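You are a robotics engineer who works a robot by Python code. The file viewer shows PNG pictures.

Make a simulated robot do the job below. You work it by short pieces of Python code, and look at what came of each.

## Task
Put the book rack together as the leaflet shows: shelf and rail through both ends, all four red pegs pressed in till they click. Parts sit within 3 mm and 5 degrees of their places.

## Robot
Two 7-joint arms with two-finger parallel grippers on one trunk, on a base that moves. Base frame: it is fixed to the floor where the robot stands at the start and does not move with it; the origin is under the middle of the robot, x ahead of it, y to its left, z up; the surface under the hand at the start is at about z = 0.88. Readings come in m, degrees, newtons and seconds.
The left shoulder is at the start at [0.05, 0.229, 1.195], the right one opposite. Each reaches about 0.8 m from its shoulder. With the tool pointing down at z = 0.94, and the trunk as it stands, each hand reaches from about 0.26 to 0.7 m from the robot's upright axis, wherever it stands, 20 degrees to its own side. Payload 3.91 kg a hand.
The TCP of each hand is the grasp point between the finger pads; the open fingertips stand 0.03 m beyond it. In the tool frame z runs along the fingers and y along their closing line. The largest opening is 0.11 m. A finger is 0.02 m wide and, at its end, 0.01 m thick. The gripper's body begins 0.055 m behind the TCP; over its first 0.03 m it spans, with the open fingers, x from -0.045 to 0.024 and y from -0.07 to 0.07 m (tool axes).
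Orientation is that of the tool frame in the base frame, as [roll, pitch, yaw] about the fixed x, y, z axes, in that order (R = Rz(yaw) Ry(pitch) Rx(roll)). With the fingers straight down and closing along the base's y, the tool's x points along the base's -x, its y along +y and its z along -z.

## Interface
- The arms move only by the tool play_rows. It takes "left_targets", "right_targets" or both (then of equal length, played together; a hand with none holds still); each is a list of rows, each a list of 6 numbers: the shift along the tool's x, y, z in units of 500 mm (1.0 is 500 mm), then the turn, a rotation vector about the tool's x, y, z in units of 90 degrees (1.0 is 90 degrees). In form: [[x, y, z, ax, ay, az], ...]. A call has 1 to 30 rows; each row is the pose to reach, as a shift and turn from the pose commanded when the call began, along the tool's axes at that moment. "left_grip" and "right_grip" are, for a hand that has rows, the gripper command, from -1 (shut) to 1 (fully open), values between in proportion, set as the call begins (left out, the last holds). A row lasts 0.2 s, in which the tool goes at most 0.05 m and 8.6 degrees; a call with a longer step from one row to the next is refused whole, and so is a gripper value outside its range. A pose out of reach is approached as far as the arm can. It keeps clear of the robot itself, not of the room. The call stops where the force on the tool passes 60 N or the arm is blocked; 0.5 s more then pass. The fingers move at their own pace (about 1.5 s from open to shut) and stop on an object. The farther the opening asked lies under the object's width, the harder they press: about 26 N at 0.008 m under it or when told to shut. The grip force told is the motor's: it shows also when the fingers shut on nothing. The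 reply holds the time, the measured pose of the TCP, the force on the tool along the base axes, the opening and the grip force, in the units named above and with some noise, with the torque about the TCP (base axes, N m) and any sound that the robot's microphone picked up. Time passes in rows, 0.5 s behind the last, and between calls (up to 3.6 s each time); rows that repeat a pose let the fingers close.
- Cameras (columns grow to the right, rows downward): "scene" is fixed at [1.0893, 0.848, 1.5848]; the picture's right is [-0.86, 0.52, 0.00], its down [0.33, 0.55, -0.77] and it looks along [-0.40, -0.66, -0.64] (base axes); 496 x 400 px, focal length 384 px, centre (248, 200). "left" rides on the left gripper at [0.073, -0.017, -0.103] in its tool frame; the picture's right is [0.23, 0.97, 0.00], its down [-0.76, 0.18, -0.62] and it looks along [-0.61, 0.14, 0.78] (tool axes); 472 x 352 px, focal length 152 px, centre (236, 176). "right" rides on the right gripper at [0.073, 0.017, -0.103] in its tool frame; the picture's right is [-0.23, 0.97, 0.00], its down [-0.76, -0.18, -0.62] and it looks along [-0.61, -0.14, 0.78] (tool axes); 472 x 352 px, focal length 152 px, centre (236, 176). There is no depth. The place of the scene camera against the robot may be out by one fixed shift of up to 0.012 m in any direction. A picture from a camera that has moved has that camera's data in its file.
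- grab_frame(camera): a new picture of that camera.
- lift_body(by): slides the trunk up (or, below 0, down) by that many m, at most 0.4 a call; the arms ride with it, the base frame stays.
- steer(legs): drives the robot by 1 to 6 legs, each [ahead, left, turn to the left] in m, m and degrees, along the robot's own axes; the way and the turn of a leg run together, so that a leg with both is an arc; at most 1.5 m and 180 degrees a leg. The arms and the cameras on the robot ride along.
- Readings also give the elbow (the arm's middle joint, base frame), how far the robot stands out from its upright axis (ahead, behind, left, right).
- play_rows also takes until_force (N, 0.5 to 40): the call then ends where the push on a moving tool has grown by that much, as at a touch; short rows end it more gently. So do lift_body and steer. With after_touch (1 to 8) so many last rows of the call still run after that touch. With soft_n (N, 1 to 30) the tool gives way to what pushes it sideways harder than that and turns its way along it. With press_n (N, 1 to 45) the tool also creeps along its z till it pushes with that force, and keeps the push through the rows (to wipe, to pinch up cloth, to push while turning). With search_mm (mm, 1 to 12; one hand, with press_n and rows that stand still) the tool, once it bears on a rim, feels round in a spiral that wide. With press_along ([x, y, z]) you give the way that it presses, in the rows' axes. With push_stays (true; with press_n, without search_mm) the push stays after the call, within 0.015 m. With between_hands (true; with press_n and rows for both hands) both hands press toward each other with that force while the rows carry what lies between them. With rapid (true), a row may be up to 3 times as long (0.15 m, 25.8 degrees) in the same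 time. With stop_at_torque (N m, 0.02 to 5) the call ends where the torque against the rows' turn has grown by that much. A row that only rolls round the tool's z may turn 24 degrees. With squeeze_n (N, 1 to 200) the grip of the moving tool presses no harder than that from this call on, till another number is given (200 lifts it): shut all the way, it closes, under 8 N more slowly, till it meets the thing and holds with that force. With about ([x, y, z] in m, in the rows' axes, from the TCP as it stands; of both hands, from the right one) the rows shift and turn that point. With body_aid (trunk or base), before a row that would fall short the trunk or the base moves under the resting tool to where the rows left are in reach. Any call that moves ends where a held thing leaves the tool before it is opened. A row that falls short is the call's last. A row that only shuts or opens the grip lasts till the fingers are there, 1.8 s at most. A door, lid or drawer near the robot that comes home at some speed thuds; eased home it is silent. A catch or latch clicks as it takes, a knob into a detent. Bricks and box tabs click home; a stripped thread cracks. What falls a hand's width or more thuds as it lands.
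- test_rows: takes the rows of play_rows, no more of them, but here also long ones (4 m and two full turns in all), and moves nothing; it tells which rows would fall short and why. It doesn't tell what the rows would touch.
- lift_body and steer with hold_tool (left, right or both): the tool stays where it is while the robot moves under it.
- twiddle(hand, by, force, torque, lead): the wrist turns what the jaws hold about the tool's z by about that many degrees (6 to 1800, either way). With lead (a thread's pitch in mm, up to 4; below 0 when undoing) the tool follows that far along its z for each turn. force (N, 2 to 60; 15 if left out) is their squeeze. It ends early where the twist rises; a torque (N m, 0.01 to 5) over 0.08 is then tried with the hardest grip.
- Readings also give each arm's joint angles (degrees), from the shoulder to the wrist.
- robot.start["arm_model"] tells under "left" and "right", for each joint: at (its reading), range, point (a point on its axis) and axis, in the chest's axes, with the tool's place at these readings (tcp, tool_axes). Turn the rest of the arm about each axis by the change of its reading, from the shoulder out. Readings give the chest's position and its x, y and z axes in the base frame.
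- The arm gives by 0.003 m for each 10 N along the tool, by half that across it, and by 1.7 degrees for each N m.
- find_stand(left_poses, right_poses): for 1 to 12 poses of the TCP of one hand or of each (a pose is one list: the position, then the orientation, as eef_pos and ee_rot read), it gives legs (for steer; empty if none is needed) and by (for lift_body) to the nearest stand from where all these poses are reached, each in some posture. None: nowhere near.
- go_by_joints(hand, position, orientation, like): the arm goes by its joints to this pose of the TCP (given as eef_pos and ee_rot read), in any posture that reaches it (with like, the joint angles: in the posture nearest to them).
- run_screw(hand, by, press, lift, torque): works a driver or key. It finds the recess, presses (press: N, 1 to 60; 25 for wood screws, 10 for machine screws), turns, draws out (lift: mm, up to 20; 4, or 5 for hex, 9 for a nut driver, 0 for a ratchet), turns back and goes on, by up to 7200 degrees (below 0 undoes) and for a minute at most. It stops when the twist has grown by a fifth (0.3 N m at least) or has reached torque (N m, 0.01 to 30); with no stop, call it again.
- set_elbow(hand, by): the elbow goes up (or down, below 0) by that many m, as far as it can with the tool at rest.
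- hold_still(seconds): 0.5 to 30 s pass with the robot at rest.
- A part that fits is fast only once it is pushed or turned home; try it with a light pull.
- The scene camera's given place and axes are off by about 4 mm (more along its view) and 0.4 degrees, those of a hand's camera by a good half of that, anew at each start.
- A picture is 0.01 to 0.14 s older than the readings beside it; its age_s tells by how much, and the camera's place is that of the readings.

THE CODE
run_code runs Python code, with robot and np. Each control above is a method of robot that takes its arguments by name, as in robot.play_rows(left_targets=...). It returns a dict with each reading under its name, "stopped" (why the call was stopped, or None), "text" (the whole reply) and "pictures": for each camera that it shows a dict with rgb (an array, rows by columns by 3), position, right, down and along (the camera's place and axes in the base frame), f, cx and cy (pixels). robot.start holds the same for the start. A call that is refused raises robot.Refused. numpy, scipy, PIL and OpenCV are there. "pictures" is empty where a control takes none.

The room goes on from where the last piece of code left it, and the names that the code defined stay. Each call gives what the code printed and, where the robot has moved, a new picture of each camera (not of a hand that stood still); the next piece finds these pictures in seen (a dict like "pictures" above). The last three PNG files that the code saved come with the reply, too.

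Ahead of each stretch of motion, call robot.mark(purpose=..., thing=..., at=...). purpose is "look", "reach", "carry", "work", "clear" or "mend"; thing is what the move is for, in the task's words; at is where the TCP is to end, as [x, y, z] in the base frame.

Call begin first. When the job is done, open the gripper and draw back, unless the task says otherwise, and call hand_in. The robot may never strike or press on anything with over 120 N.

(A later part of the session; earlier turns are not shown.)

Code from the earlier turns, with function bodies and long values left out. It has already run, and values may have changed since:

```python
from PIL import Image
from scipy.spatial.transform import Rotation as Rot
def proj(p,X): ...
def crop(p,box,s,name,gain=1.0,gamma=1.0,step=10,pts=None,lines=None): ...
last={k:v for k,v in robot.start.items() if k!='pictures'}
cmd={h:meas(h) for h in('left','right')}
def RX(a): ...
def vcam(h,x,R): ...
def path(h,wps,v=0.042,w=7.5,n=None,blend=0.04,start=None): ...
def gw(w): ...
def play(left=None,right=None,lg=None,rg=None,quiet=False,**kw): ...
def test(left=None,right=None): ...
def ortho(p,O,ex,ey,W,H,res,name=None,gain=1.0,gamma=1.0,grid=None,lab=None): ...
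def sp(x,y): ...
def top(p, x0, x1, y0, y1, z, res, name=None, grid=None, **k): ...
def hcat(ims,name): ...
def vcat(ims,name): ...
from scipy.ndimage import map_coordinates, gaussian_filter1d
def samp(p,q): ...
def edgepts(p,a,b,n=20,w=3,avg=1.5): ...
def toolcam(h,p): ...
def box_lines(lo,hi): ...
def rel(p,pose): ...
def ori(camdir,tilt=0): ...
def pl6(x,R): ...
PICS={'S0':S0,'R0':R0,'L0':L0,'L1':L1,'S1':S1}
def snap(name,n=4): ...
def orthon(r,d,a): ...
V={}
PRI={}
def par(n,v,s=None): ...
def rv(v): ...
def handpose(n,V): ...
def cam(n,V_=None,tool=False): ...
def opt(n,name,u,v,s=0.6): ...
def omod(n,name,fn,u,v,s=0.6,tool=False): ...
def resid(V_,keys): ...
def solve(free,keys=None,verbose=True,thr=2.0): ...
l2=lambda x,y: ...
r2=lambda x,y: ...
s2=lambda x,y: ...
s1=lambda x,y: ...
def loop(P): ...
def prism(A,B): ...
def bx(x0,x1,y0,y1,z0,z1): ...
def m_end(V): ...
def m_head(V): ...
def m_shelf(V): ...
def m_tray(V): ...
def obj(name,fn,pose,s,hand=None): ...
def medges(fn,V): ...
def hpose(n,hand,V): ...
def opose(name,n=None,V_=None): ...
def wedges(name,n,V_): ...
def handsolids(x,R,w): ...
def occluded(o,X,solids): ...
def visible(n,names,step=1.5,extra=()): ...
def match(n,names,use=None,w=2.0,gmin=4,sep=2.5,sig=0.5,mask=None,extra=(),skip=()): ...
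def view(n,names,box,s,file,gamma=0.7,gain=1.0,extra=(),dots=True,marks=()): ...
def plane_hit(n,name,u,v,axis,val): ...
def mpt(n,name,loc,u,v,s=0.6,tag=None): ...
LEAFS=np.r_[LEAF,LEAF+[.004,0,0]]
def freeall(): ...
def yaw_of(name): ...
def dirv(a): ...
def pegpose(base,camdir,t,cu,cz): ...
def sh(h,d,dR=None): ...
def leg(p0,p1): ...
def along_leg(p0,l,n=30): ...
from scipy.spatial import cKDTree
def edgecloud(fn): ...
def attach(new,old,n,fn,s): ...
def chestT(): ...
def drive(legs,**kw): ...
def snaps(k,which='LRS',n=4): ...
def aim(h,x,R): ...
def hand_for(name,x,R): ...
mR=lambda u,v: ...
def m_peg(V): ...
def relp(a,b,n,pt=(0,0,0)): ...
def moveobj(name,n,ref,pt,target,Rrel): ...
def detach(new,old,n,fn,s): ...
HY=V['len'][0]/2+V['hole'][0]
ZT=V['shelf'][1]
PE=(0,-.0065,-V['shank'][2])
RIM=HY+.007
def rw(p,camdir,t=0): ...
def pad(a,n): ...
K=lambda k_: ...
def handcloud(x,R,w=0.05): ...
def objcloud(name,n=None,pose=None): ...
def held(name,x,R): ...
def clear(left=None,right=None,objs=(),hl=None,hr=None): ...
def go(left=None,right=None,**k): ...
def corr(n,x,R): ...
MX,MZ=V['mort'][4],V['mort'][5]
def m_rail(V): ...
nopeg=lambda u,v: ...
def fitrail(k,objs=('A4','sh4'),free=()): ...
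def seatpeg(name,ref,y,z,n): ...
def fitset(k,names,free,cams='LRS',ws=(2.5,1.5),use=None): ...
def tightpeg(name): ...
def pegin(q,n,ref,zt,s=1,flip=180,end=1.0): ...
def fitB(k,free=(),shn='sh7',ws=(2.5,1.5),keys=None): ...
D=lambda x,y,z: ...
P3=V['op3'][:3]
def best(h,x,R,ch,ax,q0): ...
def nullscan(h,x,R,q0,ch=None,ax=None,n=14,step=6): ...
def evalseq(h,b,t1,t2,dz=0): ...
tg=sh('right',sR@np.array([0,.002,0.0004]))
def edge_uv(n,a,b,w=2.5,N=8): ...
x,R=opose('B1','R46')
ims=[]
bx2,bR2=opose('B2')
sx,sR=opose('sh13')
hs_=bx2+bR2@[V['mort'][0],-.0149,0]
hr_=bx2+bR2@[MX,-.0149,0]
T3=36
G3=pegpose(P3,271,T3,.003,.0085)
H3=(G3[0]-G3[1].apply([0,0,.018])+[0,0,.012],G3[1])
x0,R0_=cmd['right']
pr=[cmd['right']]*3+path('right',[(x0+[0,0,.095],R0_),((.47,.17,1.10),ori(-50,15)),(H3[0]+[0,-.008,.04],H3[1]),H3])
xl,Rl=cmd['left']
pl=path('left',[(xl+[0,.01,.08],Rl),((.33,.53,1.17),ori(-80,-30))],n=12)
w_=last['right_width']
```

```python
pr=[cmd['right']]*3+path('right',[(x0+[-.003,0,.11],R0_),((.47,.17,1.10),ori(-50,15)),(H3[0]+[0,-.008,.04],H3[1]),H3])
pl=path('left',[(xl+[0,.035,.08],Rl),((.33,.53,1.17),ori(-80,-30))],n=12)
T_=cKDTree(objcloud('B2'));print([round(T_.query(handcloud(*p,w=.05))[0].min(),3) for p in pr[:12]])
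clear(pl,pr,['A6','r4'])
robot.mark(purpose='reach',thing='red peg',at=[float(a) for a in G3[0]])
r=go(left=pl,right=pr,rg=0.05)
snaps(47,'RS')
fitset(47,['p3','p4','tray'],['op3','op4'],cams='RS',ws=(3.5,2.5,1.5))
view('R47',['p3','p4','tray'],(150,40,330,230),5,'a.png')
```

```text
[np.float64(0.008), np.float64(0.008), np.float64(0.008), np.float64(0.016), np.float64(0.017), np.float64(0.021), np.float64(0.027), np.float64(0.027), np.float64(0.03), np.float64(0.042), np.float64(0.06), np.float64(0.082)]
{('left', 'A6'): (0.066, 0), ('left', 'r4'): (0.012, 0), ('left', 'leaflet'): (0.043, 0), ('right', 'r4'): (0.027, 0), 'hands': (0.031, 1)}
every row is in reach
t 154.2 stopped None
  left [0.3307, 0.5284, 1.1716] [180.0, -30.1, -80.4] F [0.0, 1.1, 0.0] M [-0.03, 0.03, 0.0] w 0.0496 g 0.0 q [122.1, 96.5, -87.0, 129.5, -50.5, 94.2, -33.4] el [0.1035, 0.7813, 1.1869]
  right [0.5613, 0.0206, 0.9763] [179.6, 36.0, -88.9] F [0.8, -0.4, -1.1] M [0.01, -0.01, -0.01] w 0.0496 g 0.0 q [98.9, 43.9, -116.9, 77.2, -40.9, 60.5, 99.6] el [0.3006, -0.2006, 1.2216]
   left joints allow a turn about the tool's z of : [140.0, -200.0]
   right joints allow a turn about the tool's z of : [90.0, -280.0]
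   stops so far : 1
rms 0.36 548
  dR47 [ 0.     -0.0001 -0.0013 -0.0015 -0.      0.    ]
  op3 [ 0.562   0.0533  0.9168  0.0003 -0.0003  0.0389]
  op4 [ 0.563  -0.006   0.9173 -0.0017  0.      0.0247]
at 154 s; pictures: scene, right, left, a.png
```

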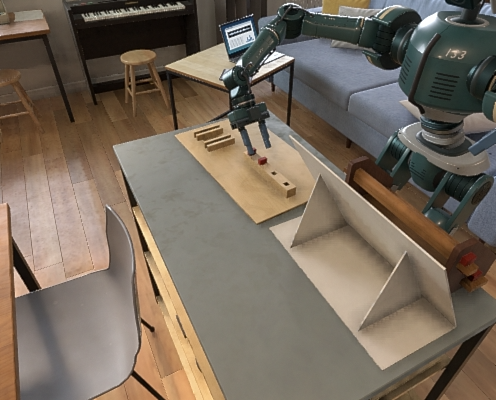

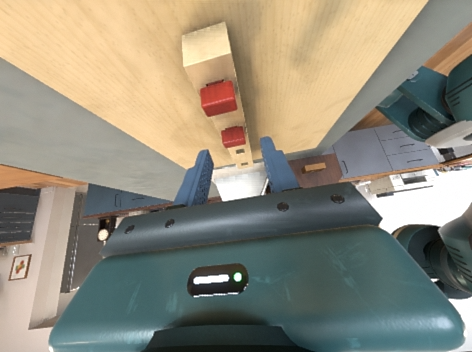

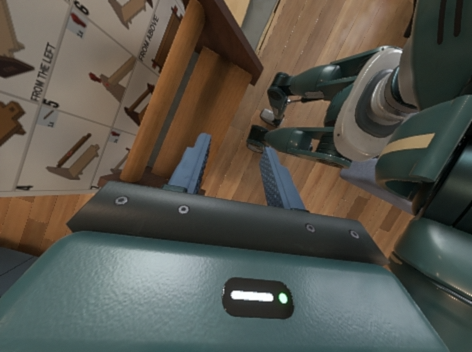

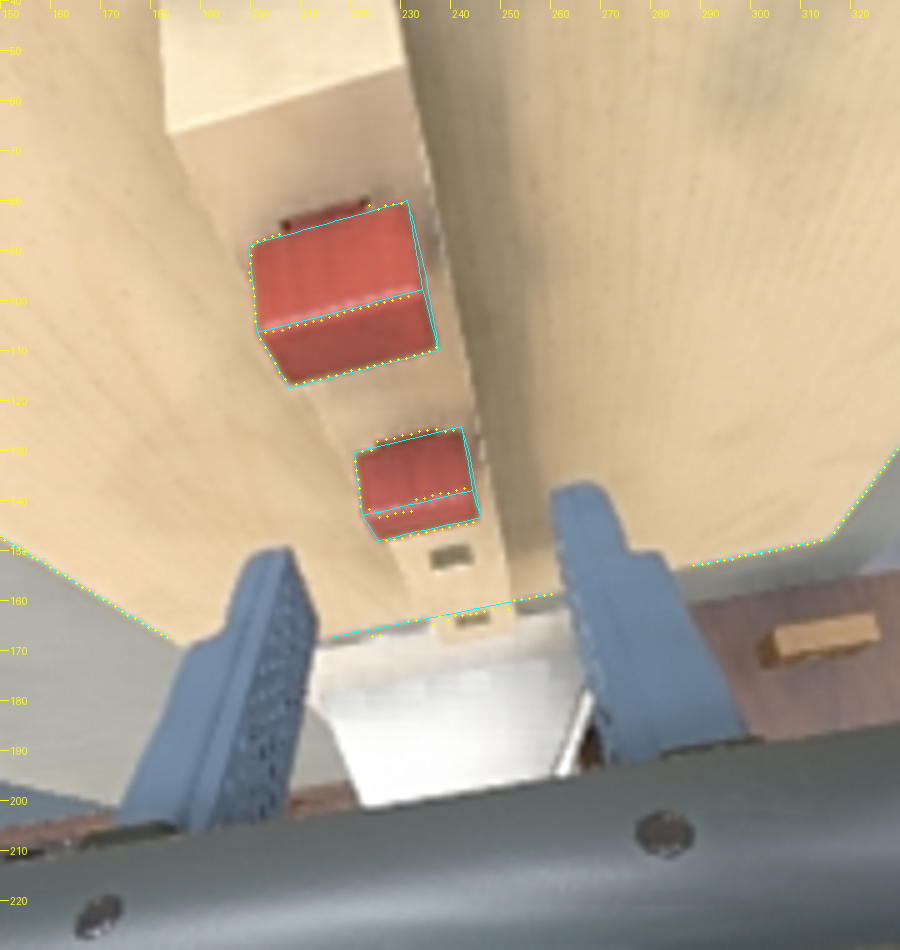

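```python
P3=V['op3'][:3].copy();G3=pegpose(P3,271.2,T3,.003,.008)
g=corr('R47',*G3);print(g[0],G3[0])
play(right=path('right',[g],n=4),rg=0.04,quiet=True)
r=play(right=[cmd['right']],rg=0)
snaps(48,'LRS')
obj('p3b',m_head,V['op3'].copy(),[.001,.0005,.0003,.02,.02,.02])
fitset(48,['p3b','p4','tray'],['op3b'],cams='RS',ws=(2.5,1.5))
attach('q3','p3b','R48',m_peg,[.001]*3+[.02]*3)
view('R48',['p3b','p4','tray'],(150,40,330,230),5,'a.png')
print(opose('q3','R48'),handpose('R48',V)[0],G3[0])
```

```text
[0.5637 0.0347 0.9504] [0.5624 0.0327 0.9491]
t 156.2 stopped None
  right [0.5634, 0.0357, 0.9492] [-179.7, 36.0, -88.6] F [-0.3, -0.1, 0.3] M [0.0, 0.07, -0.01] w 0.025 g 25.5 q [95.8, 42.1, -116.9, 76.8, -41.6, 56.6, 99.2] el [0.3076, -0.1958, 1.2088]
   left_mean force : [-0.29, -0.12, 0.14]
   right_mean force : [-0.35, 0.26, 0.0]
   right joints allow a turn about the tool's z of : [90.0, -280.0]
   stops so far : 1
rms 0.29 523
  dR48 [ 0.     -0.0009 -0.0005 -0.0013 -0.0005 -0.    ]
  op3b [ 0.5619  0.0535  0.9169  0.046  -0.0107  0.0439]
q3 [ 0.0035  0.0012  0.0367  1.8677 -1.9138 -0.5646]
(array([0.5619, 0.0535, 0.9169]), array([[ 0.999 , -0.0441, -0.0096],
       [ 0.0436,  0.998 , -0.0462],
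       [ 0.0117,  0.0457,  0.9989]])) [0.5634 0.0348 0.9487] [0.5624 0.0327 0.9491]
at 156 s; pictures: scene, right, a.png
```

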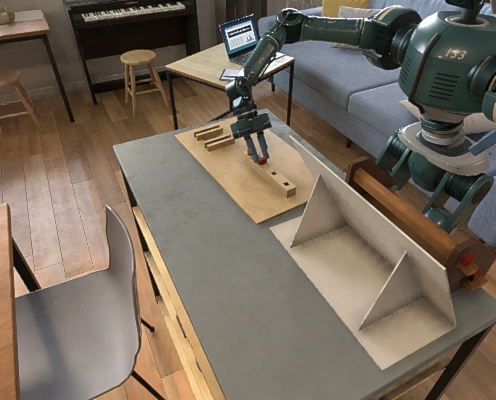

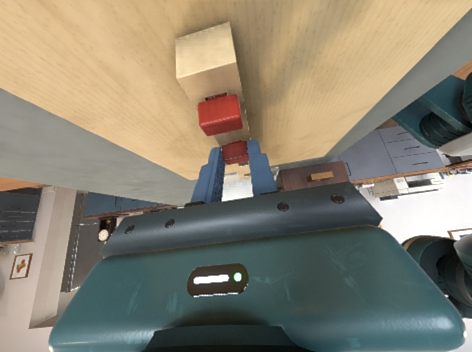

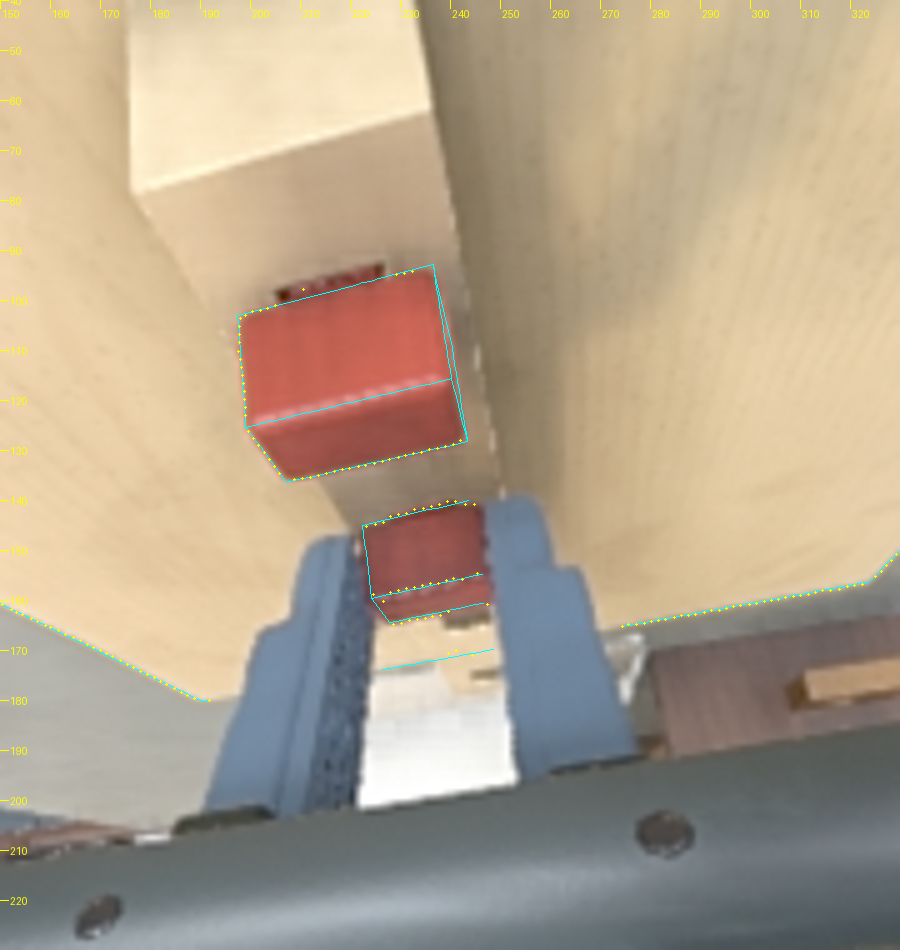

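```python
print(V['oB1'])
Hh=pegpose(hs_,265.7,T3,.001,.008)
robot.mark(purpose='carry',thing='red peg',at=[float(a) for a in Hh[0]])
x0,R0_=cmd['right']
pr=path('right',[(x0+[-.0005,-.001,.05],R0_),((.50,.10,1.012),ori(273,T3+3))],v=.03,blend=.018)
r=go(right=pr)
snaps(49,'RS')
tightpeg('oq3');PRI['oq3'][0][1]=V['oq3'][1]=.001;PRI['oq3'][1][:]=[.0006,.0006,.0006,.02,.02,.02]
fitset(49,['q3','p4','tray'],['oq3'],cams='RS',ws=(2.5,1.5),use=['q3','p4','tray'])
q_=proj(cam('S49'),opose('q3','R49')[0]).astype(int)
hcat([view('R49',['q3','tray'],(200,105,270,185),9,'t.png'),view('S49',['q3'],(q_[0]-20,q_[1]-20,q_[0]+20,q_[1]+20),14,'t.png')],'a.png')
r=drive([leg(last['robot x, y, heading'],(.04,.38,-13))])
```

```text
[-0.0053  0.0008  0.1167  3.1377  0.0021  0.0039]
every row is in reach
t 158.0 stopped None
  right [0.5014, 0.098, 1.0135] [-179.9, 39.0, -87.3] F [0.8, -0.1, -0.4] M [-0.01, -0.02, -0.05] w 0.025 g 26.3 q [106.1, 45.7, -118.2, 97.8, -43.2, 50.5, 113.0] el [0.2875, -0.2082, 1.2498]
   right joints allow a turn about the tool's z of : [80.0, -300.0]
   stops so far : 1
rms 0.29 502
  dR49 [-0.0003  0.0003 -0.0003  0.0009  0.0009  0.0007]
  oq3 [ 0.0033  0.0003  0.0359  1.8543 -1.914  -0.5798]
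t 160.1 stopped None
  left [0.3764, 0.6083, 1.1716] [180.0, -30.0, -90.2] F [0.3, 0.0, 1.0] M [-0.01, 0.0, 0.0] w 0.0496 g 0.1 q [122.0, 96.6, -87.1, 129.6, -50.6, 94.1, -33.5] el [0.1972, 0.8943, 1.185]
  right [0.47, 0.1555, 1.0141] [-180.0, 39.0, -97.1] F [1.0, 0.2, -0.3] M [-0.01, 0.01, 0.0] w 0.025 g 26.1 q [106.0, 45.8, -118.2, 97.8, -43.2, 50.5, 113.0] el [0.2082, -0.1106, 1.2475]
   stops so far : 1
[0.0421, 0.3763, -13.1] [0.0405, 0.3786, 1.1942] [[0.974, -0.2264, 0.0001], [0.2264, 0.974, -0.0003], [-0.0001, 0.0003, 1.0]] [0.532, 0.295, 0.601, 0.511]
at 160 s; pictures: scene, right, left, t.png, a.png
```

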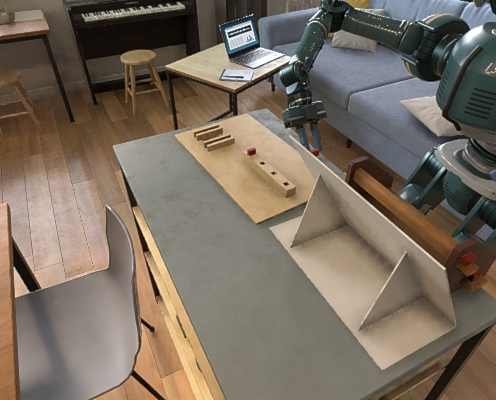

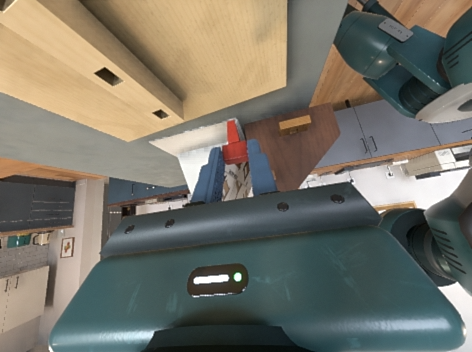

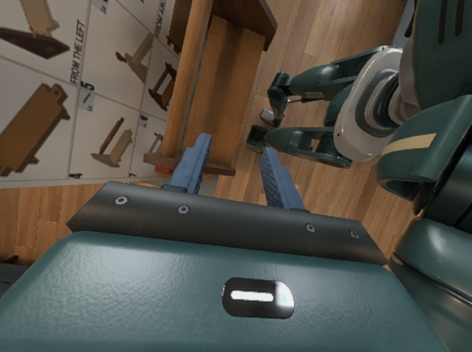

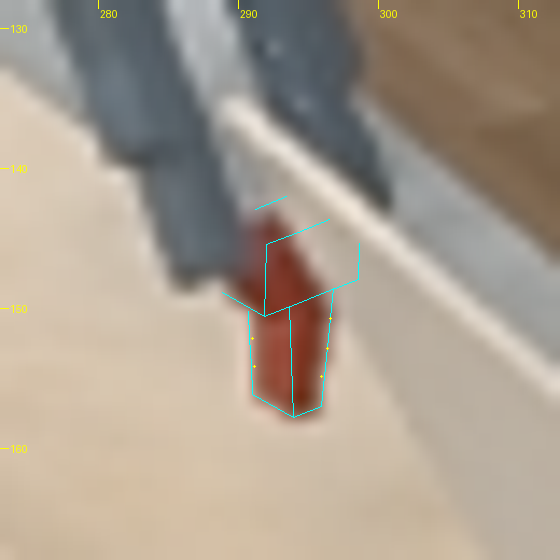

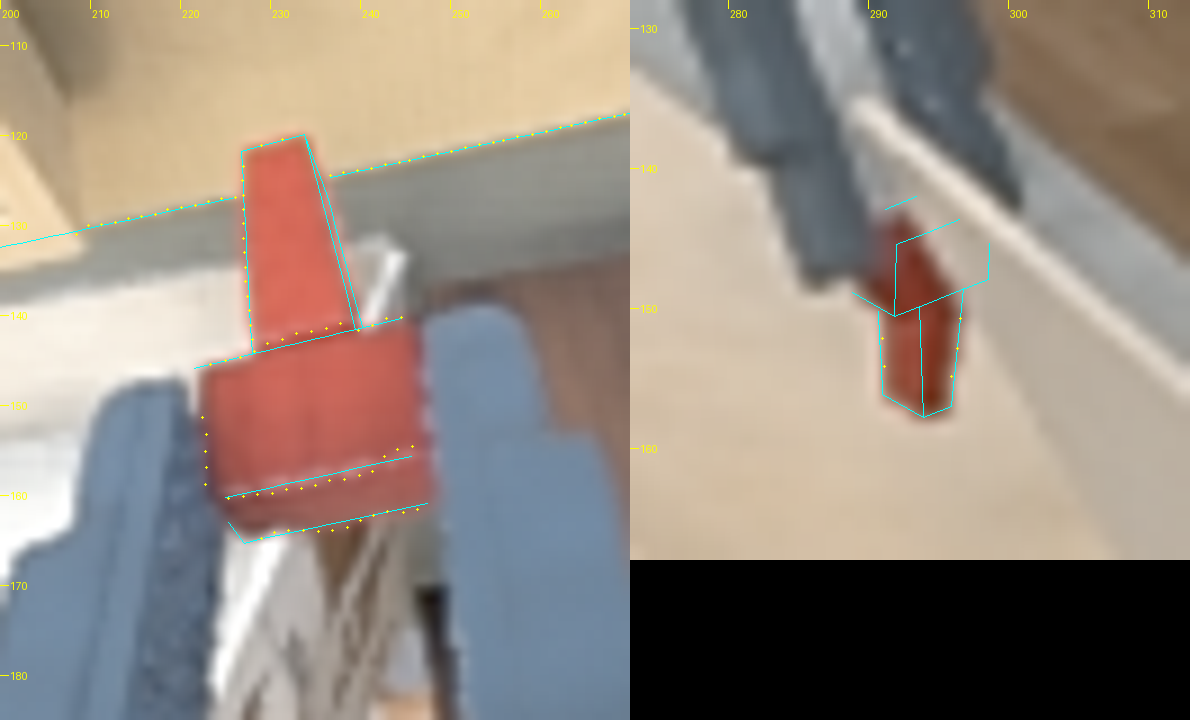

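```python
snaps(50)
sx,sR=opose('sh13')
obj('A7',m_end,np.r_[sx+sR@[.0058,.157,-.0015],V['osh13'][3:]],[.002,.002,.0005,.02,.003,.01])
obj('sh14',m_shelf,V['osh13'].copy(),[.002,.002,.001,.004,.004,.01])
obj('r5',m_rail,np.r_[sx+sR@[.061,-.0005,.118],V['osh13'][3:]],[.002,.002,.001,.005,.02,.01])
N=['q3','sh14','r5','B2','A7','tray']
fitset(50,N,['osh14','or5','oB2','oA7'],ws=(3,2,1.5))
print(relp('B2','sh14','R50',(V['mort'][0],.007,V['mort'][1])),relp('A7','sh14','R50',(V['mort'][0],-.007,V['mort'][1])),relp('r5','sh14','R50'))
view('R50',N,(200,80,350,200),7,'a.png');view('L50',N,(130,0,300,200),5,'b.png');view('S50',N,(290,120,496,300),5,'c.png')
```

```text
rms 0.32 1457
  big ('R50', 'B2', 6) [1.4 1.3 1.2]
  big ('S50', 'r5', 14) [-0.9  0.9]
  dL50 [-0.0001  0.0008  0.0001  0.0006 -0.0001  0.0034]
  dR50 [-0.0001  0.0012 -0.0011  0.0006  0.0005 -0.001 ]
  osh14 [ 0.4065  0.4804  0.8809 -0.0011 -0.001  -0.0747]
  or5 [ 0.4678  0.4766  0.9986  0.0011 -0.0118 -0.0772]
  oB2 [ 0.4012  0.3235  0.88   -0.0026 -0.002  -0.0741]
  oA7 [ 0.4258  0.6363  0.8794 -0.0054  0.0013 -0.0767]
(array([ 0.0007, -0.1498,  0.0356]), array([-0.08, -0.06,  0.04])) (array([0.0019, 0.1501, 0.0354]), array([-0.25,  0.12, -0.12])) (array([0.0615, 0.0007, 0.1176]), array([ 0.15, -0.61, -0.15]))
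at 160 s; pictures: a.png, b.png, c.png
```

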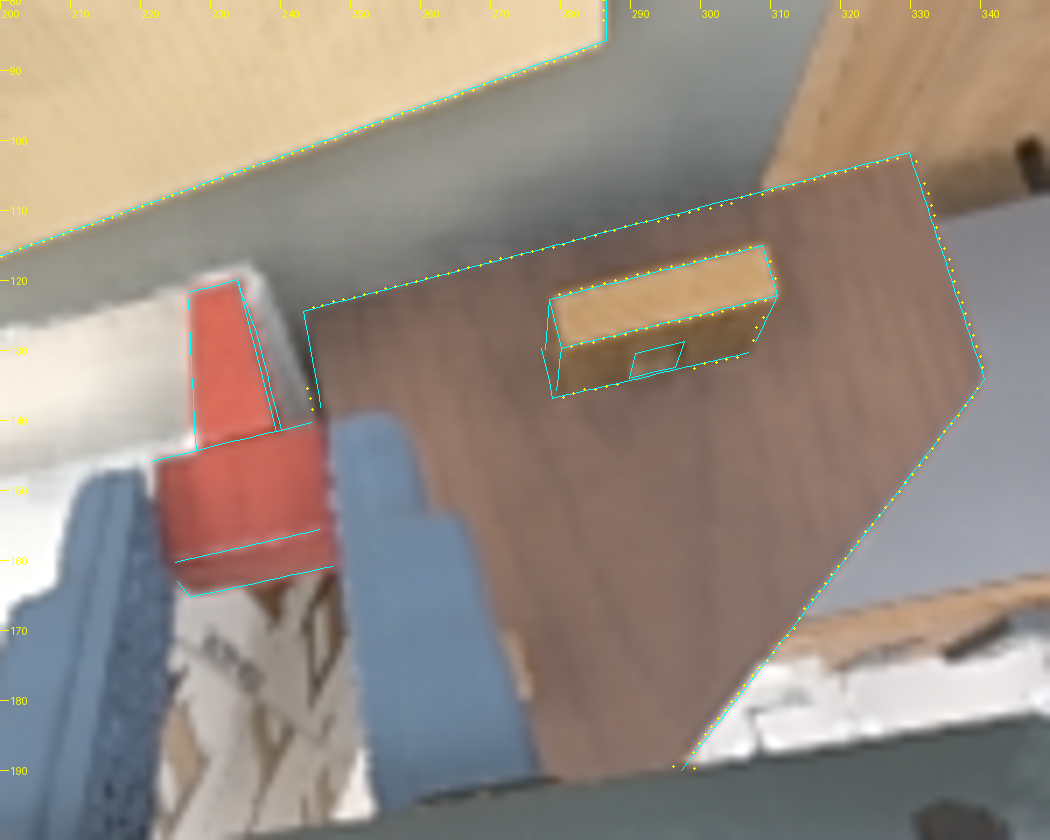

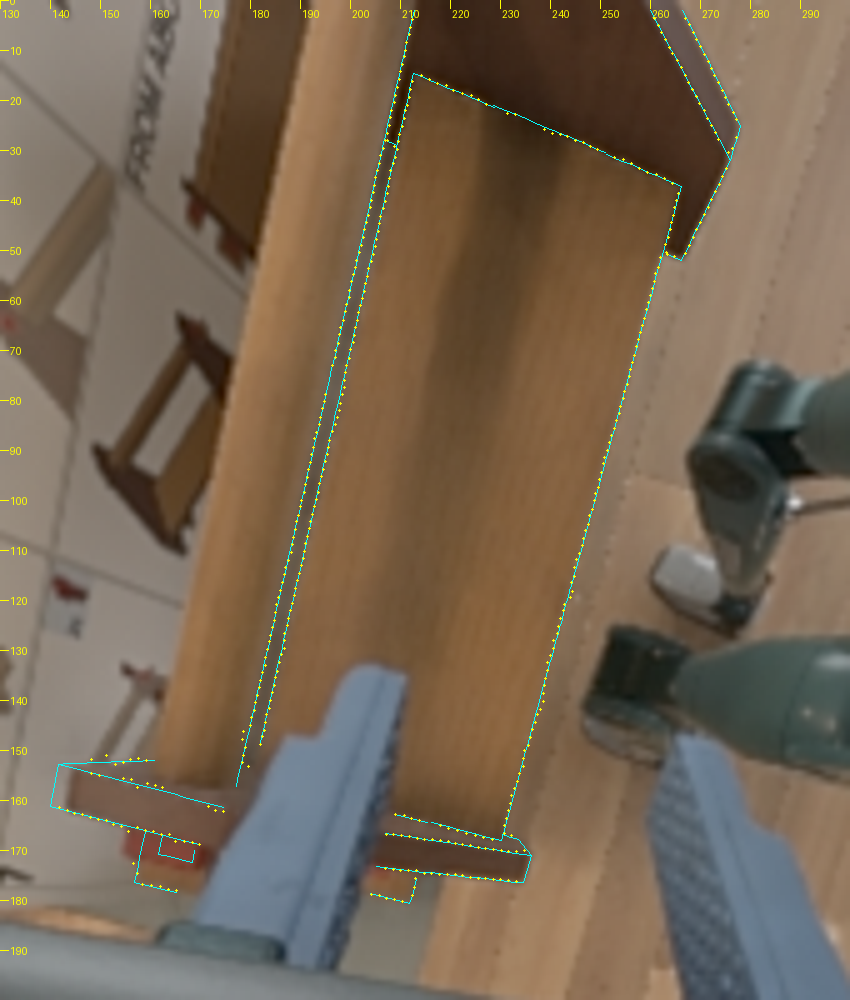

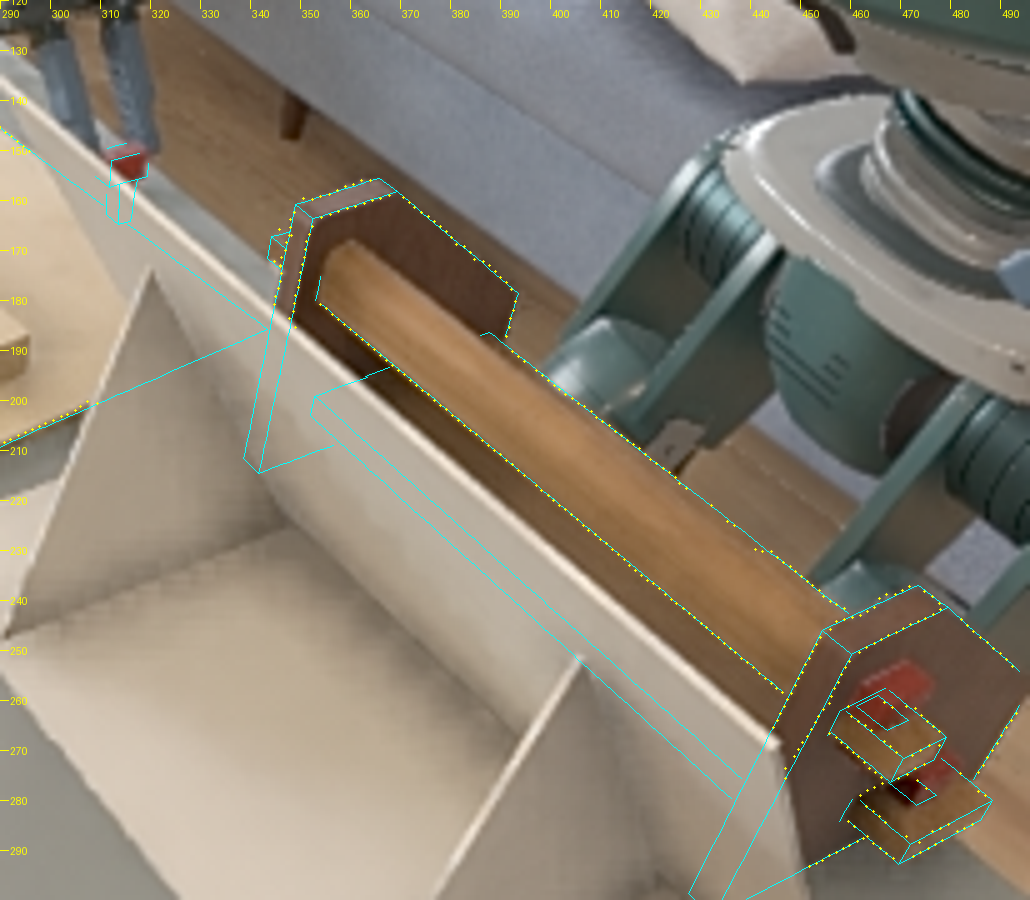

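```python
Hv=moveobj('q3','R50','sh14',PE,(0,-(RIM+.0012),ZT+.005),RX(9))
pr=path('right',[(Hv[0]+[-.003,-.035,.014],Hv[1]),Hv],v=.028,blend=.025)
print(Hv[0],Hv[1].as_euler('xyz',degrees=True),len(pr));clear(None,pr,['B2','r5','sh14'],hr='q3')
r=go(right=pr)
snaps(51)
N=['q3','sh14','r5','B2','A7','tray']
fitset(51,N,[],ws=(3,2,1.5))
print(relp('q3','sh14','R51',PE)[0]-[0,-RIM,ZT],relp('q3','sh14','R51',PE)[1])
view('R51',N,(180,80,290,180),9,'a.png')
```

```text
[0.3907 0.2826 0.984 ] [178.7835  42.9219 -96.164 ] 8
{('right', 'B2'): (0.017, 7), ('q3', 'B2'): (0.007, 7), ('right', 'r5'): (0.021, 7), ('q3', 'r5'): (0.039, 4), ('right', 'sh14'): (0.029, 7), ('q3', 'sh14'): (0.005, 7)}
every row is in reach
t 162.1 stopped None
  right [0.3909, 0.2824, 0.9835] [179.1, 43.2, -96.3] F [1.2, 0.2, -0.9] M [0.04, 0.01, 0.03] w 0.025 g 25.9 q [107.3, 36.1, -124.7, 118.0, -53.3, 25.1, 133.0] el [0.2469, -0.0772, 1.2614]
   right joints allow a turn about the tool's z of : [100.0, -320.0]
   stops so far : 1
rms 0.32 1455
  dL51 [-0.      0.001   0.0001  0.0013 -0.0002  0.0026]
  dR51 [ 0.0013  0.0008 -0.0006 -0.0017 -0.0032 -0.0006]
[0.0007 0.0006 0.0035] [ 9.16 -0.42  0.03]
at 162 s; pictures: scene, right, a.png
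```

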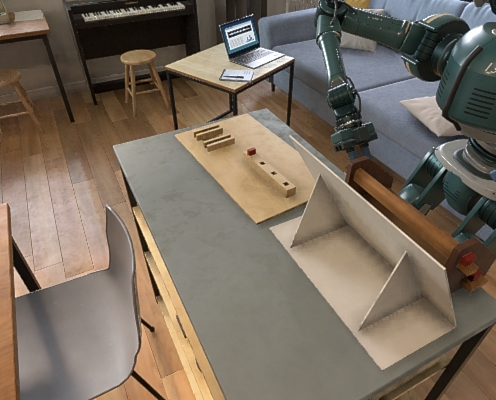

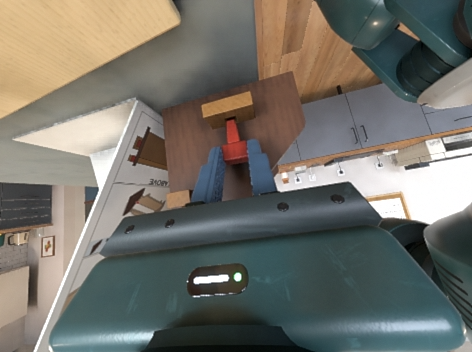

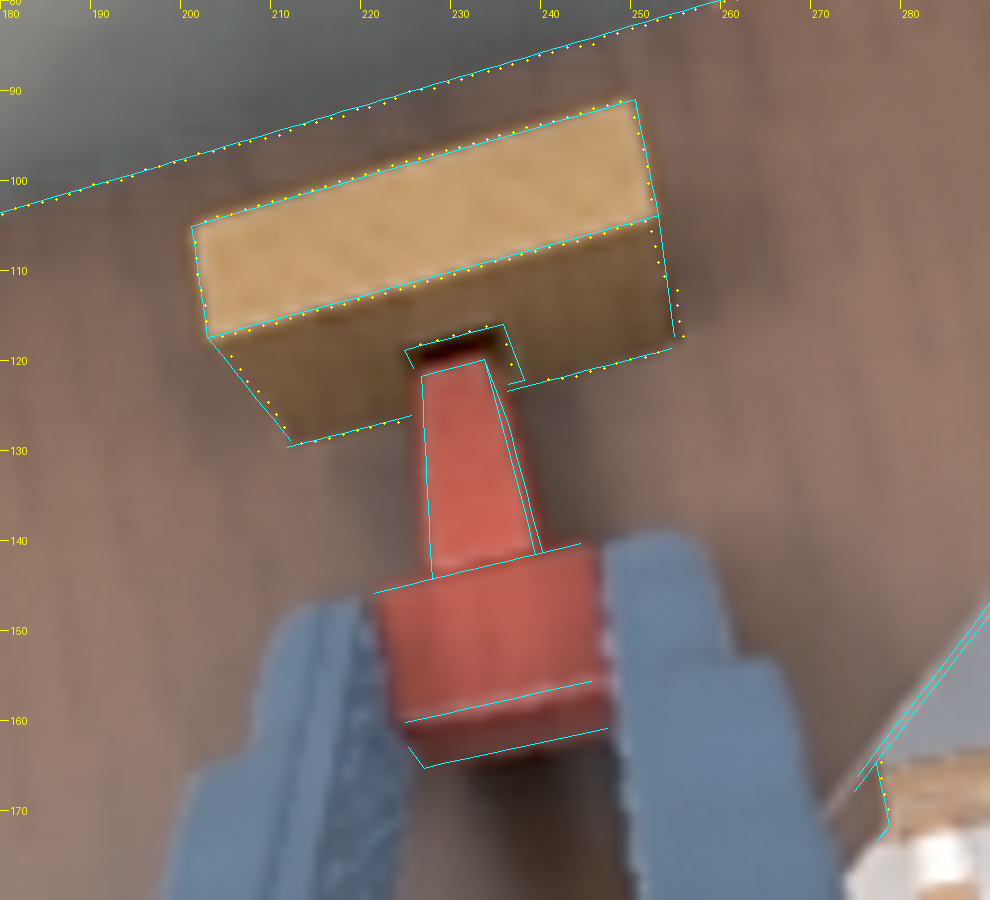

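```python
for n in('R50','R51','S50'):
    match(n,N,use=['q3'],w=1.5,gmin=2.5,sep=1.5,extra=[LEAFS])
SD=solve(['oq3','dR49','dR50','dR51','dL50','dL51','osh14','oB2'],K(49)+K(50)+K(51))
print(V['oq3'],SD['oq3'],V['dR51'],SD['dR51'],V['osh14'])
print(relp('q3','sh14','R51',PE)[0]-[0,-RIM,ZT],relp('q3','sh14','R51',PE)[1],relp('B2','sh14','R51',(V['mort'][0],-.0067,V['mort'][1]))[0]+[0,RIM,0])
print('in block',opose('q3','R48')[0],Rot.from_matrix(opose('q3','R48')[1]).as_euler('xyz',degrees=True),'tip',opose('q3','R48')[0]+opose('q3','R48')[1]@[0,0,-.0262],P3)
W=pegin('q3','R51','sh14',ZT,s=-1,flip=0,end=.5)
print(np.array([w[0]-cmd['right'][0] for w in W])*1000);test(right=W);clear(None,W,['B2','r5','sh14'])
```

```text
rms 0.34 3519
  big ('R50', 'B2', 6) [1.4 1.3 1.2]
  big ('S50', 'r5', 14) [-0.9  0.9]
[ 0.0035  0.0003  0.0354  1.8464 -1.9016 -0.5875] [0.0003 0.0002 0.0005 0.0197 0.0135 0.0131] [ 0.0013  0.0009 -0.0006 -0.0011 -0.0028 -0.0008] [0.0002 0.0002 0.0002 0.0019 0.0021 0.0013] [ 0.4065  0.4806  0.8809 -0.0008 -0.0005 -0.0748]
[ 0.0006 -0.0004  0.0039] [ 8.37 -0.16  0.01] [0.0007 0.0151 0.0357]
in block [0.5629 0.0527 0.918 ] [ 1.0803 -0.7578  2.7561] tip [0.5632 0.0532 0.8918] [0.562  0.0533 0.9168]
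[[ -0.3977   1.1909  -3.1336]
 [ -0.397    1.1898  -4.4336]
 [ -0.4039   1.0891  -5.5335]
 [ -0.4485   0.4905  -5.933 ]
 [ -0.4357   0.6612  -5.9975]
 [ -0.3273   2.1047  -6.4213]
 [ -0.1812   4.0475  -7.3457]
 [ -0.026    6.1085  -8.8385]
 [  0.1011   7.7884 -10.9825]
 [  0.1621   8.5809 -13.8407]
 [  0.1637   8.5783 -16.8407]]
every row is in reach
{('right', 'B2'): (0.016, 8), ('right', 'r5'): (0.021, 9), ('right', 'sh14'): (0.012, 10)}
at 162 s; pictures: scene
```

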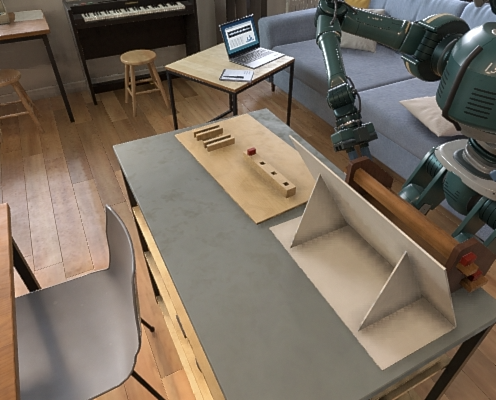

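```python
V['oq3']=(V['oq3']*.4+.6*np.array([0.0033,0.0003,0.0359,1.8543,-1.914,-0.5798]))
W=pegin('q3','R51','sh14',ZT,s=-1,flip=0,end=.5)
robot.mark(purpose='work',thing='red peg',at=[float(a) for a in W[-1][0]-[0,0,.011]])
r=play(right=W,until_force=6)
snaps(52)
obj('sh15',m_shelf,V['osh14'].copy(),[.001,.002,.0005,.002,.002,.005]);obj('B3',m_end,V['oB2'].copy(),[.001,.002,.0003,.01,.002,.005])
N=['q3','sh15','r5','B3','A7','tray']
fitset(52,N,['osh15','oB3'],ws=(3,2,1.5),use=['sh15','B3','tray'])
print(relp('q3','sh15','R52',PE)[0]-[0,-RIM,ZT],relp('q3','sh15','R52',PE)[1],robot.hold_still.__doc__)
view('R52',N,(180,80,290,180),9,'a.png')
```

```text
t 164.6 stopped None
  right [0.3933, 0.2889, 0.9681] [179.0, 35.0, -96.3] F [-0.7, 0.7, 2.5] M [0.07, 0.04, -0.02] w 0.025 g 26.2 q [113.0, 27.1, -130.5, 116.8, -56.3, 23.9, 141.7] el [0.27, -0.0388, 1.2925]
   right joints allow a turn about the tool's z of : [80.0, -330.0]
   stops so far : 1
rms 0.27 1057
  dL52 [ 0.0002  0.0004 -0.      0.0022 -0.0007  0.0007]
  dR52 [ 0.0001  0.0008  0.0002  0.0003 -0.0008  0.0004]
  osh15 [ 0.4067  0.4797  0.881  -0.0013 -0.0004 -0.072 ]
  oB3 [ 0.4023  0.3229  0.8801  0.0005  0.0003 -0.0726]
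[ 0.0001 -0.0004 -0.0132] [ 0.76  0.19 -0.01] None
at 165 s; pictures: scene, right, a.png
```

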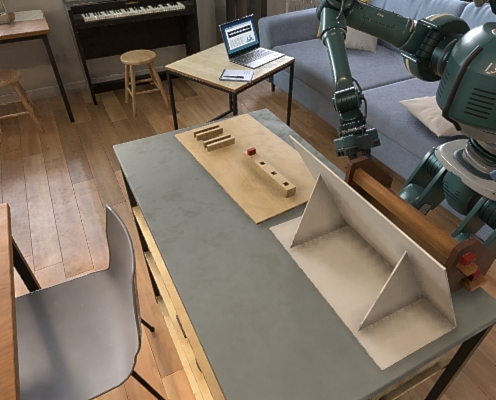

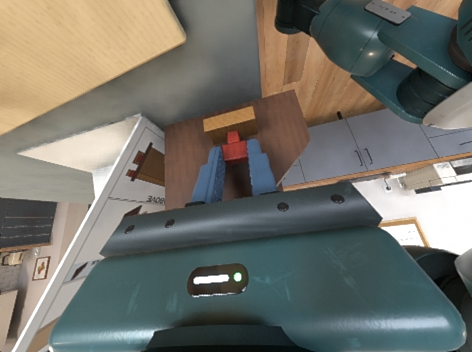

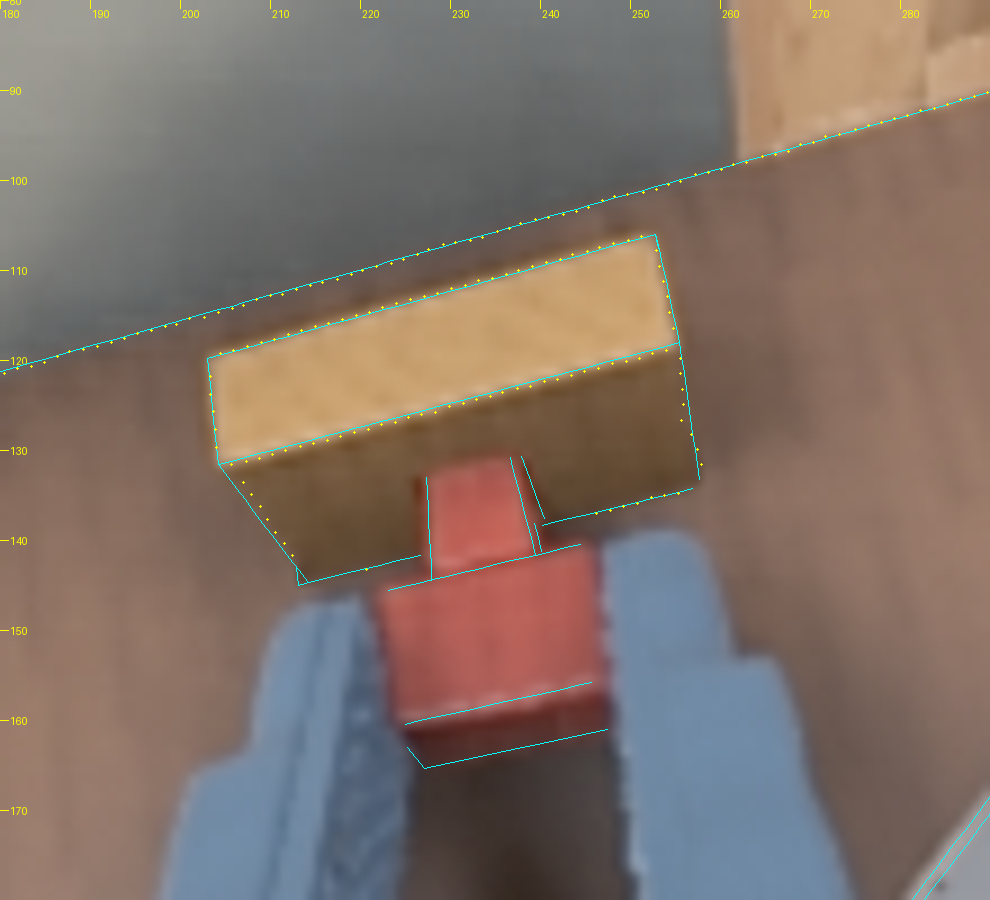

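```python
W=[sh('right',[0,0,-.0015*(i+1)]) for i in range(14)]
r=play(right=W,until_force=18)
print([l for l in r['text'].split('\n') if 'heard' in l or 'stop' in l])
snaps(53)
fitset(53,N,['osh15','oB3'],ws=(3,2,1.5),use=['sh15','B3','tray'])
print(relp('q3','sh15','R53')[0]-[0,-HY,ZT],relp('q3','sh15','R53',PE)[1])
view('R53',N,(180,90,290,190),9,'a.png')
```

```text
t 168.2 stopped stopped in row 14 (right hand): the force on the tool changed by as much as was asked; the commanded pose now lies on the row's line, as far along as the tool got
  right [0.3942, 0.288, 0.9567] [179.0, 34.9, -96.3] F [-1.0, 0.1, 1.8] M [0.06, -0.13, 0.06] w 0.025 g 25.3 q [111.6, 26.4, -131.4, 115.9, -56.8, 22.9, 140.9] el [0.2738, -0.0366, 1.2851]
   right joints allow a turn about the tool's z of : [80.0, -320.0]
   heard : snap
   stops so far : 1
   stopped in row 14 (right hand) : the force on the tool changed by as much as was asked; the commanded pose now lies on the row's line, as far along as the tool got
['heard: snap', 'stops so far: 1', "stopped in row 14 (right hand): the force on the tool changed by as much as was asked; the commanded pose now lies on the row's line, as far along as the tool got"]
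rms 0.3 1031
  dL53 [ 0.0002  0.0005 -0.      0.0021 -0.0008  0.0012]
  dR53 [ 0.0005  0.0015  0.0001 -0.0004 -0.0016  0.0024]
  osh15 [ 0.4073  0.4793  0.8812 -0.0011 -0.0005 -0.0669]
  oB3 [ 0.4029  0.3224  0.8802  0.0001  0.0001 -0.0714]
[ 0.     -0.0011  0.0014] [ 0.62  0.14 -0.18]
at 168 s; pictures: scene, right, a.png
```

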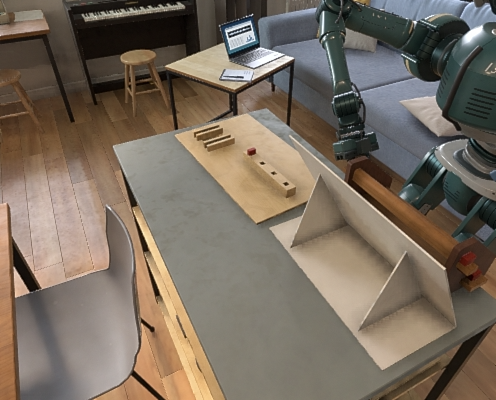

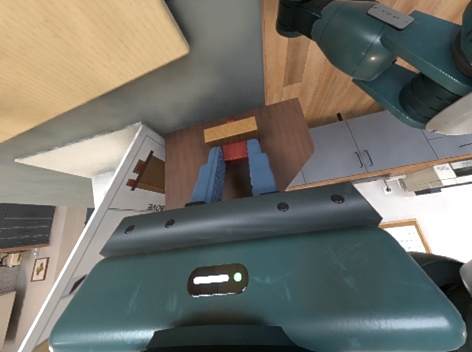

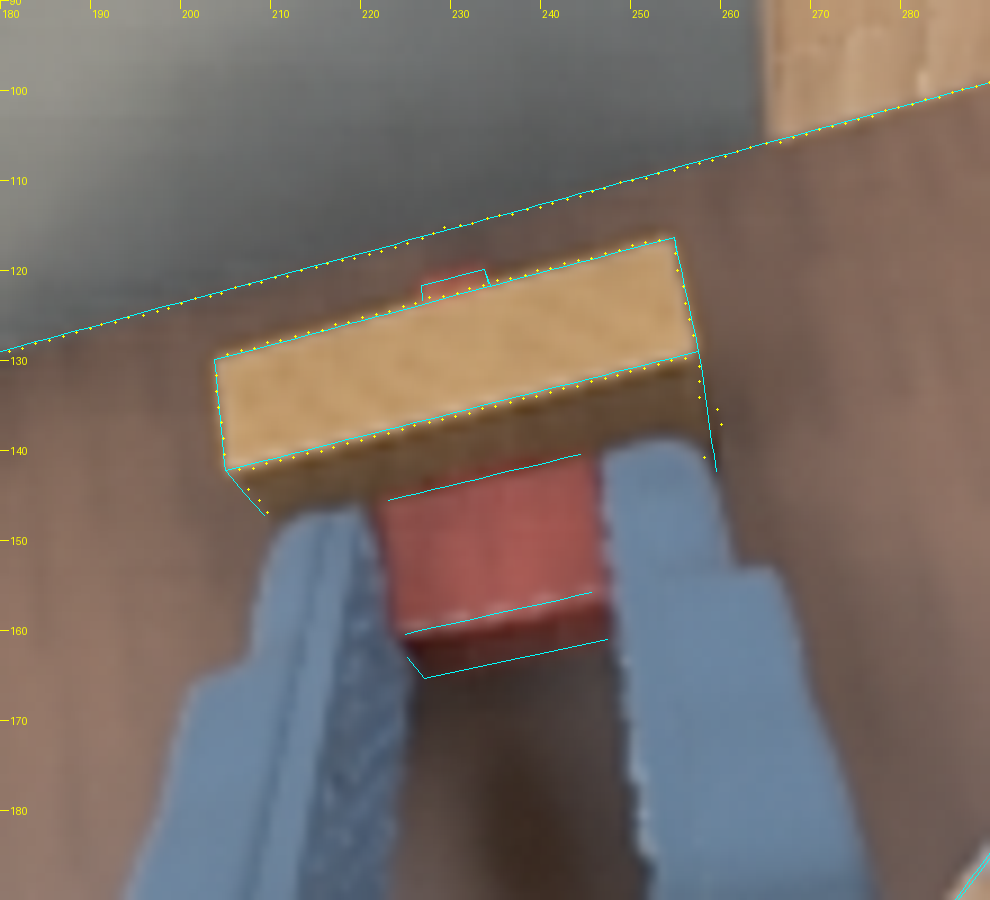

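```python
W=path('right',[sh('right',[0,0,.003])],n=2);r=play(right=pad(W,5))
snaps(54,'LRS')
fitset(54,N,['osh15','oB3'],ws=(3,2,1.5),use=['sh15','B3','tray'])
print(relp('q3','sh15','R54')[0]-[0,-HY,ZT])
ims=[]
for n in('R53','R54'):
    crop(PICS[n],(195,105,270,175),9,'t.png',gamma=.7,gain=1.2);ims.append(Image.open('t.png').copy())
hcat(ims,'a.png')
```

```text
t 169.2 stopped None
  right [0.3941, 0.2879, 0.959] [178.8, 34.7, -96.3] F [0.1, 0.7, -5.2] M [-0.13, -0.04, 0.03] w 0.025 g 25.9 q [111.9, 26.2, -131.3, 115.9, -56.6, 23.1, 141.1] el [0.276, -0.0376, 1.2889]
   left_mean force : [0.19, 0.09, -0.07]
   right_mean force : [-0.06, 0.2, -4.24]
   right joints allow a turn about the tool's z of : [80.0, -320.0]
   stops so far : 1
rms 0.33 1012
  dL54 [ 0.0003  0.0005 -0.      0.0028 -0.0009  0.0003]
  dR54 [ 0.0006  0.0018 -0.0012 -0.0005 -0.0018  0.0022]
  osh15 [ 0.4074  0.4792  0.8816 -0.0038 -0.0006 -0.0686]
  oB3 [ 0.4027  0.3225  0.8805  0.0008  0.0008 -0.0722]
[ 0.0001 -0.001   0.0014]
at 169 s; pictures: scene, t.png, a.png
```

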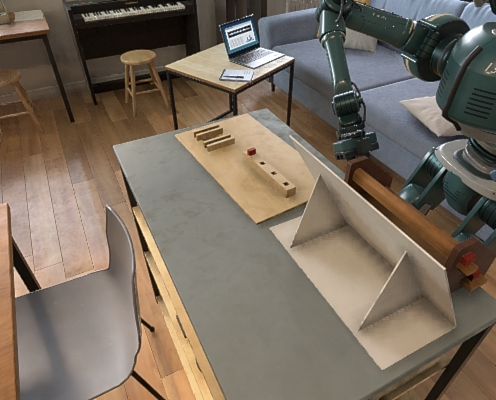

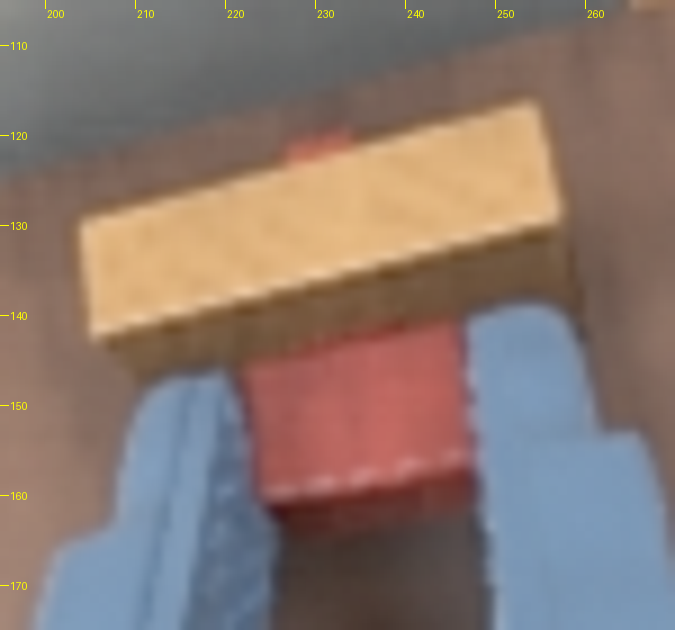

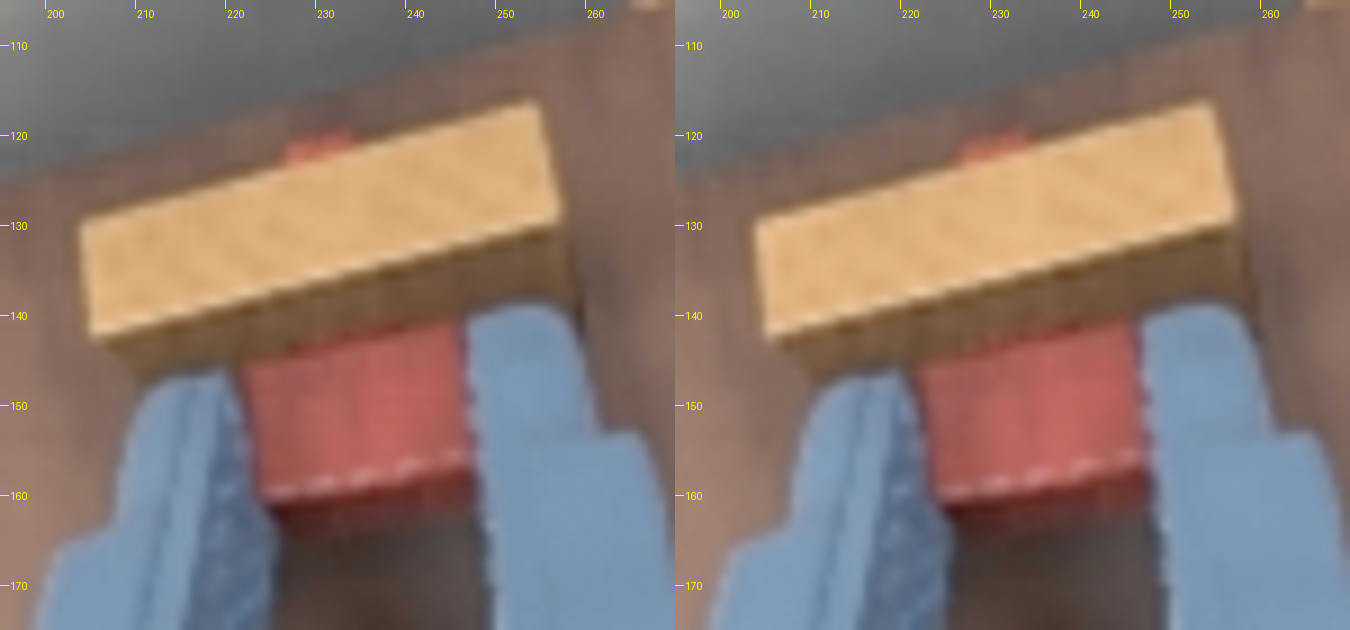

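```python
seatpeg('k3','sh15',-HY,ZT,'R53')
T4=14;P4=V['op4'][:3].copy();P4[2]=.9169
G4=pegpose(P4,271.4,T4,.004,.005);H4=(G4[0]-G4[1].apply([0,0,.025]),G4[1])
x0,R0_=cmd['right'];dn=(x0+[0,0,-.0017],R0_)
pr=[dn]*3+path('right',[(x0+[-.003,-.05,.035],R0_),(H4[0]+[-.01,.005,.05],H4[1]),H4],start=dn)
w_=last['right_width'];last['right_width']=.045;clear(None,pr,['B3','r5','sh15','p4']);last['right_width']=w_
robot.mark(purpose='reach',thing='red peg',at=[float(a) for a in G4[0]])
r=go(right=pr,rg=0.045)
snaps(55,'LRS')
fitset(55,['p4','tray'],['op4'],cams='RS',ws=(4,2.5,1.5))
view('R55',['p4','tray'],(150,40,330,230),5,'a.png')
print(handpose('R55',V)[0],H4[0])
```

```text
{('right', 'B3'): (0.013, 0), ('right', 'r5'): (0.015, 0), ('right', 'sh15'): (0.001, 0), ('right', 'p4'): (0.016, 14), ('right', 'leaflet'): (0.074, 0)}
every row is in reach
t 172.7 stopped None
  right [0.5613, -0.0195, 0.9756] [-179.9, 13.8, -88.7] F [-0.1, 0.9, -0.5] M [-0.01, 0.03, -0.02] w 0.0449 g 0.0 q [100.0, 31.3, -122.1, 52.5, -51.7, 74.9, 87.3] el [0.2736, -0.0584, 1.233]
   right joints allow a turn about the tool's z of : [90.0, -260.0]
   stops so far : 1
rms 0.23 475
  dR55 [-0.0003 -0.0001  0.      0.0006  0.0006  0.0002]
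  op4 [ 0.5627 -0.0057  0.9175 -0.0009  0.      0.0184]
[ 0.561  -0.0196  0.9756] [ 0.5634 -0.0233  0.9753]
at 173 s; pictures: scene, right, a.png
```

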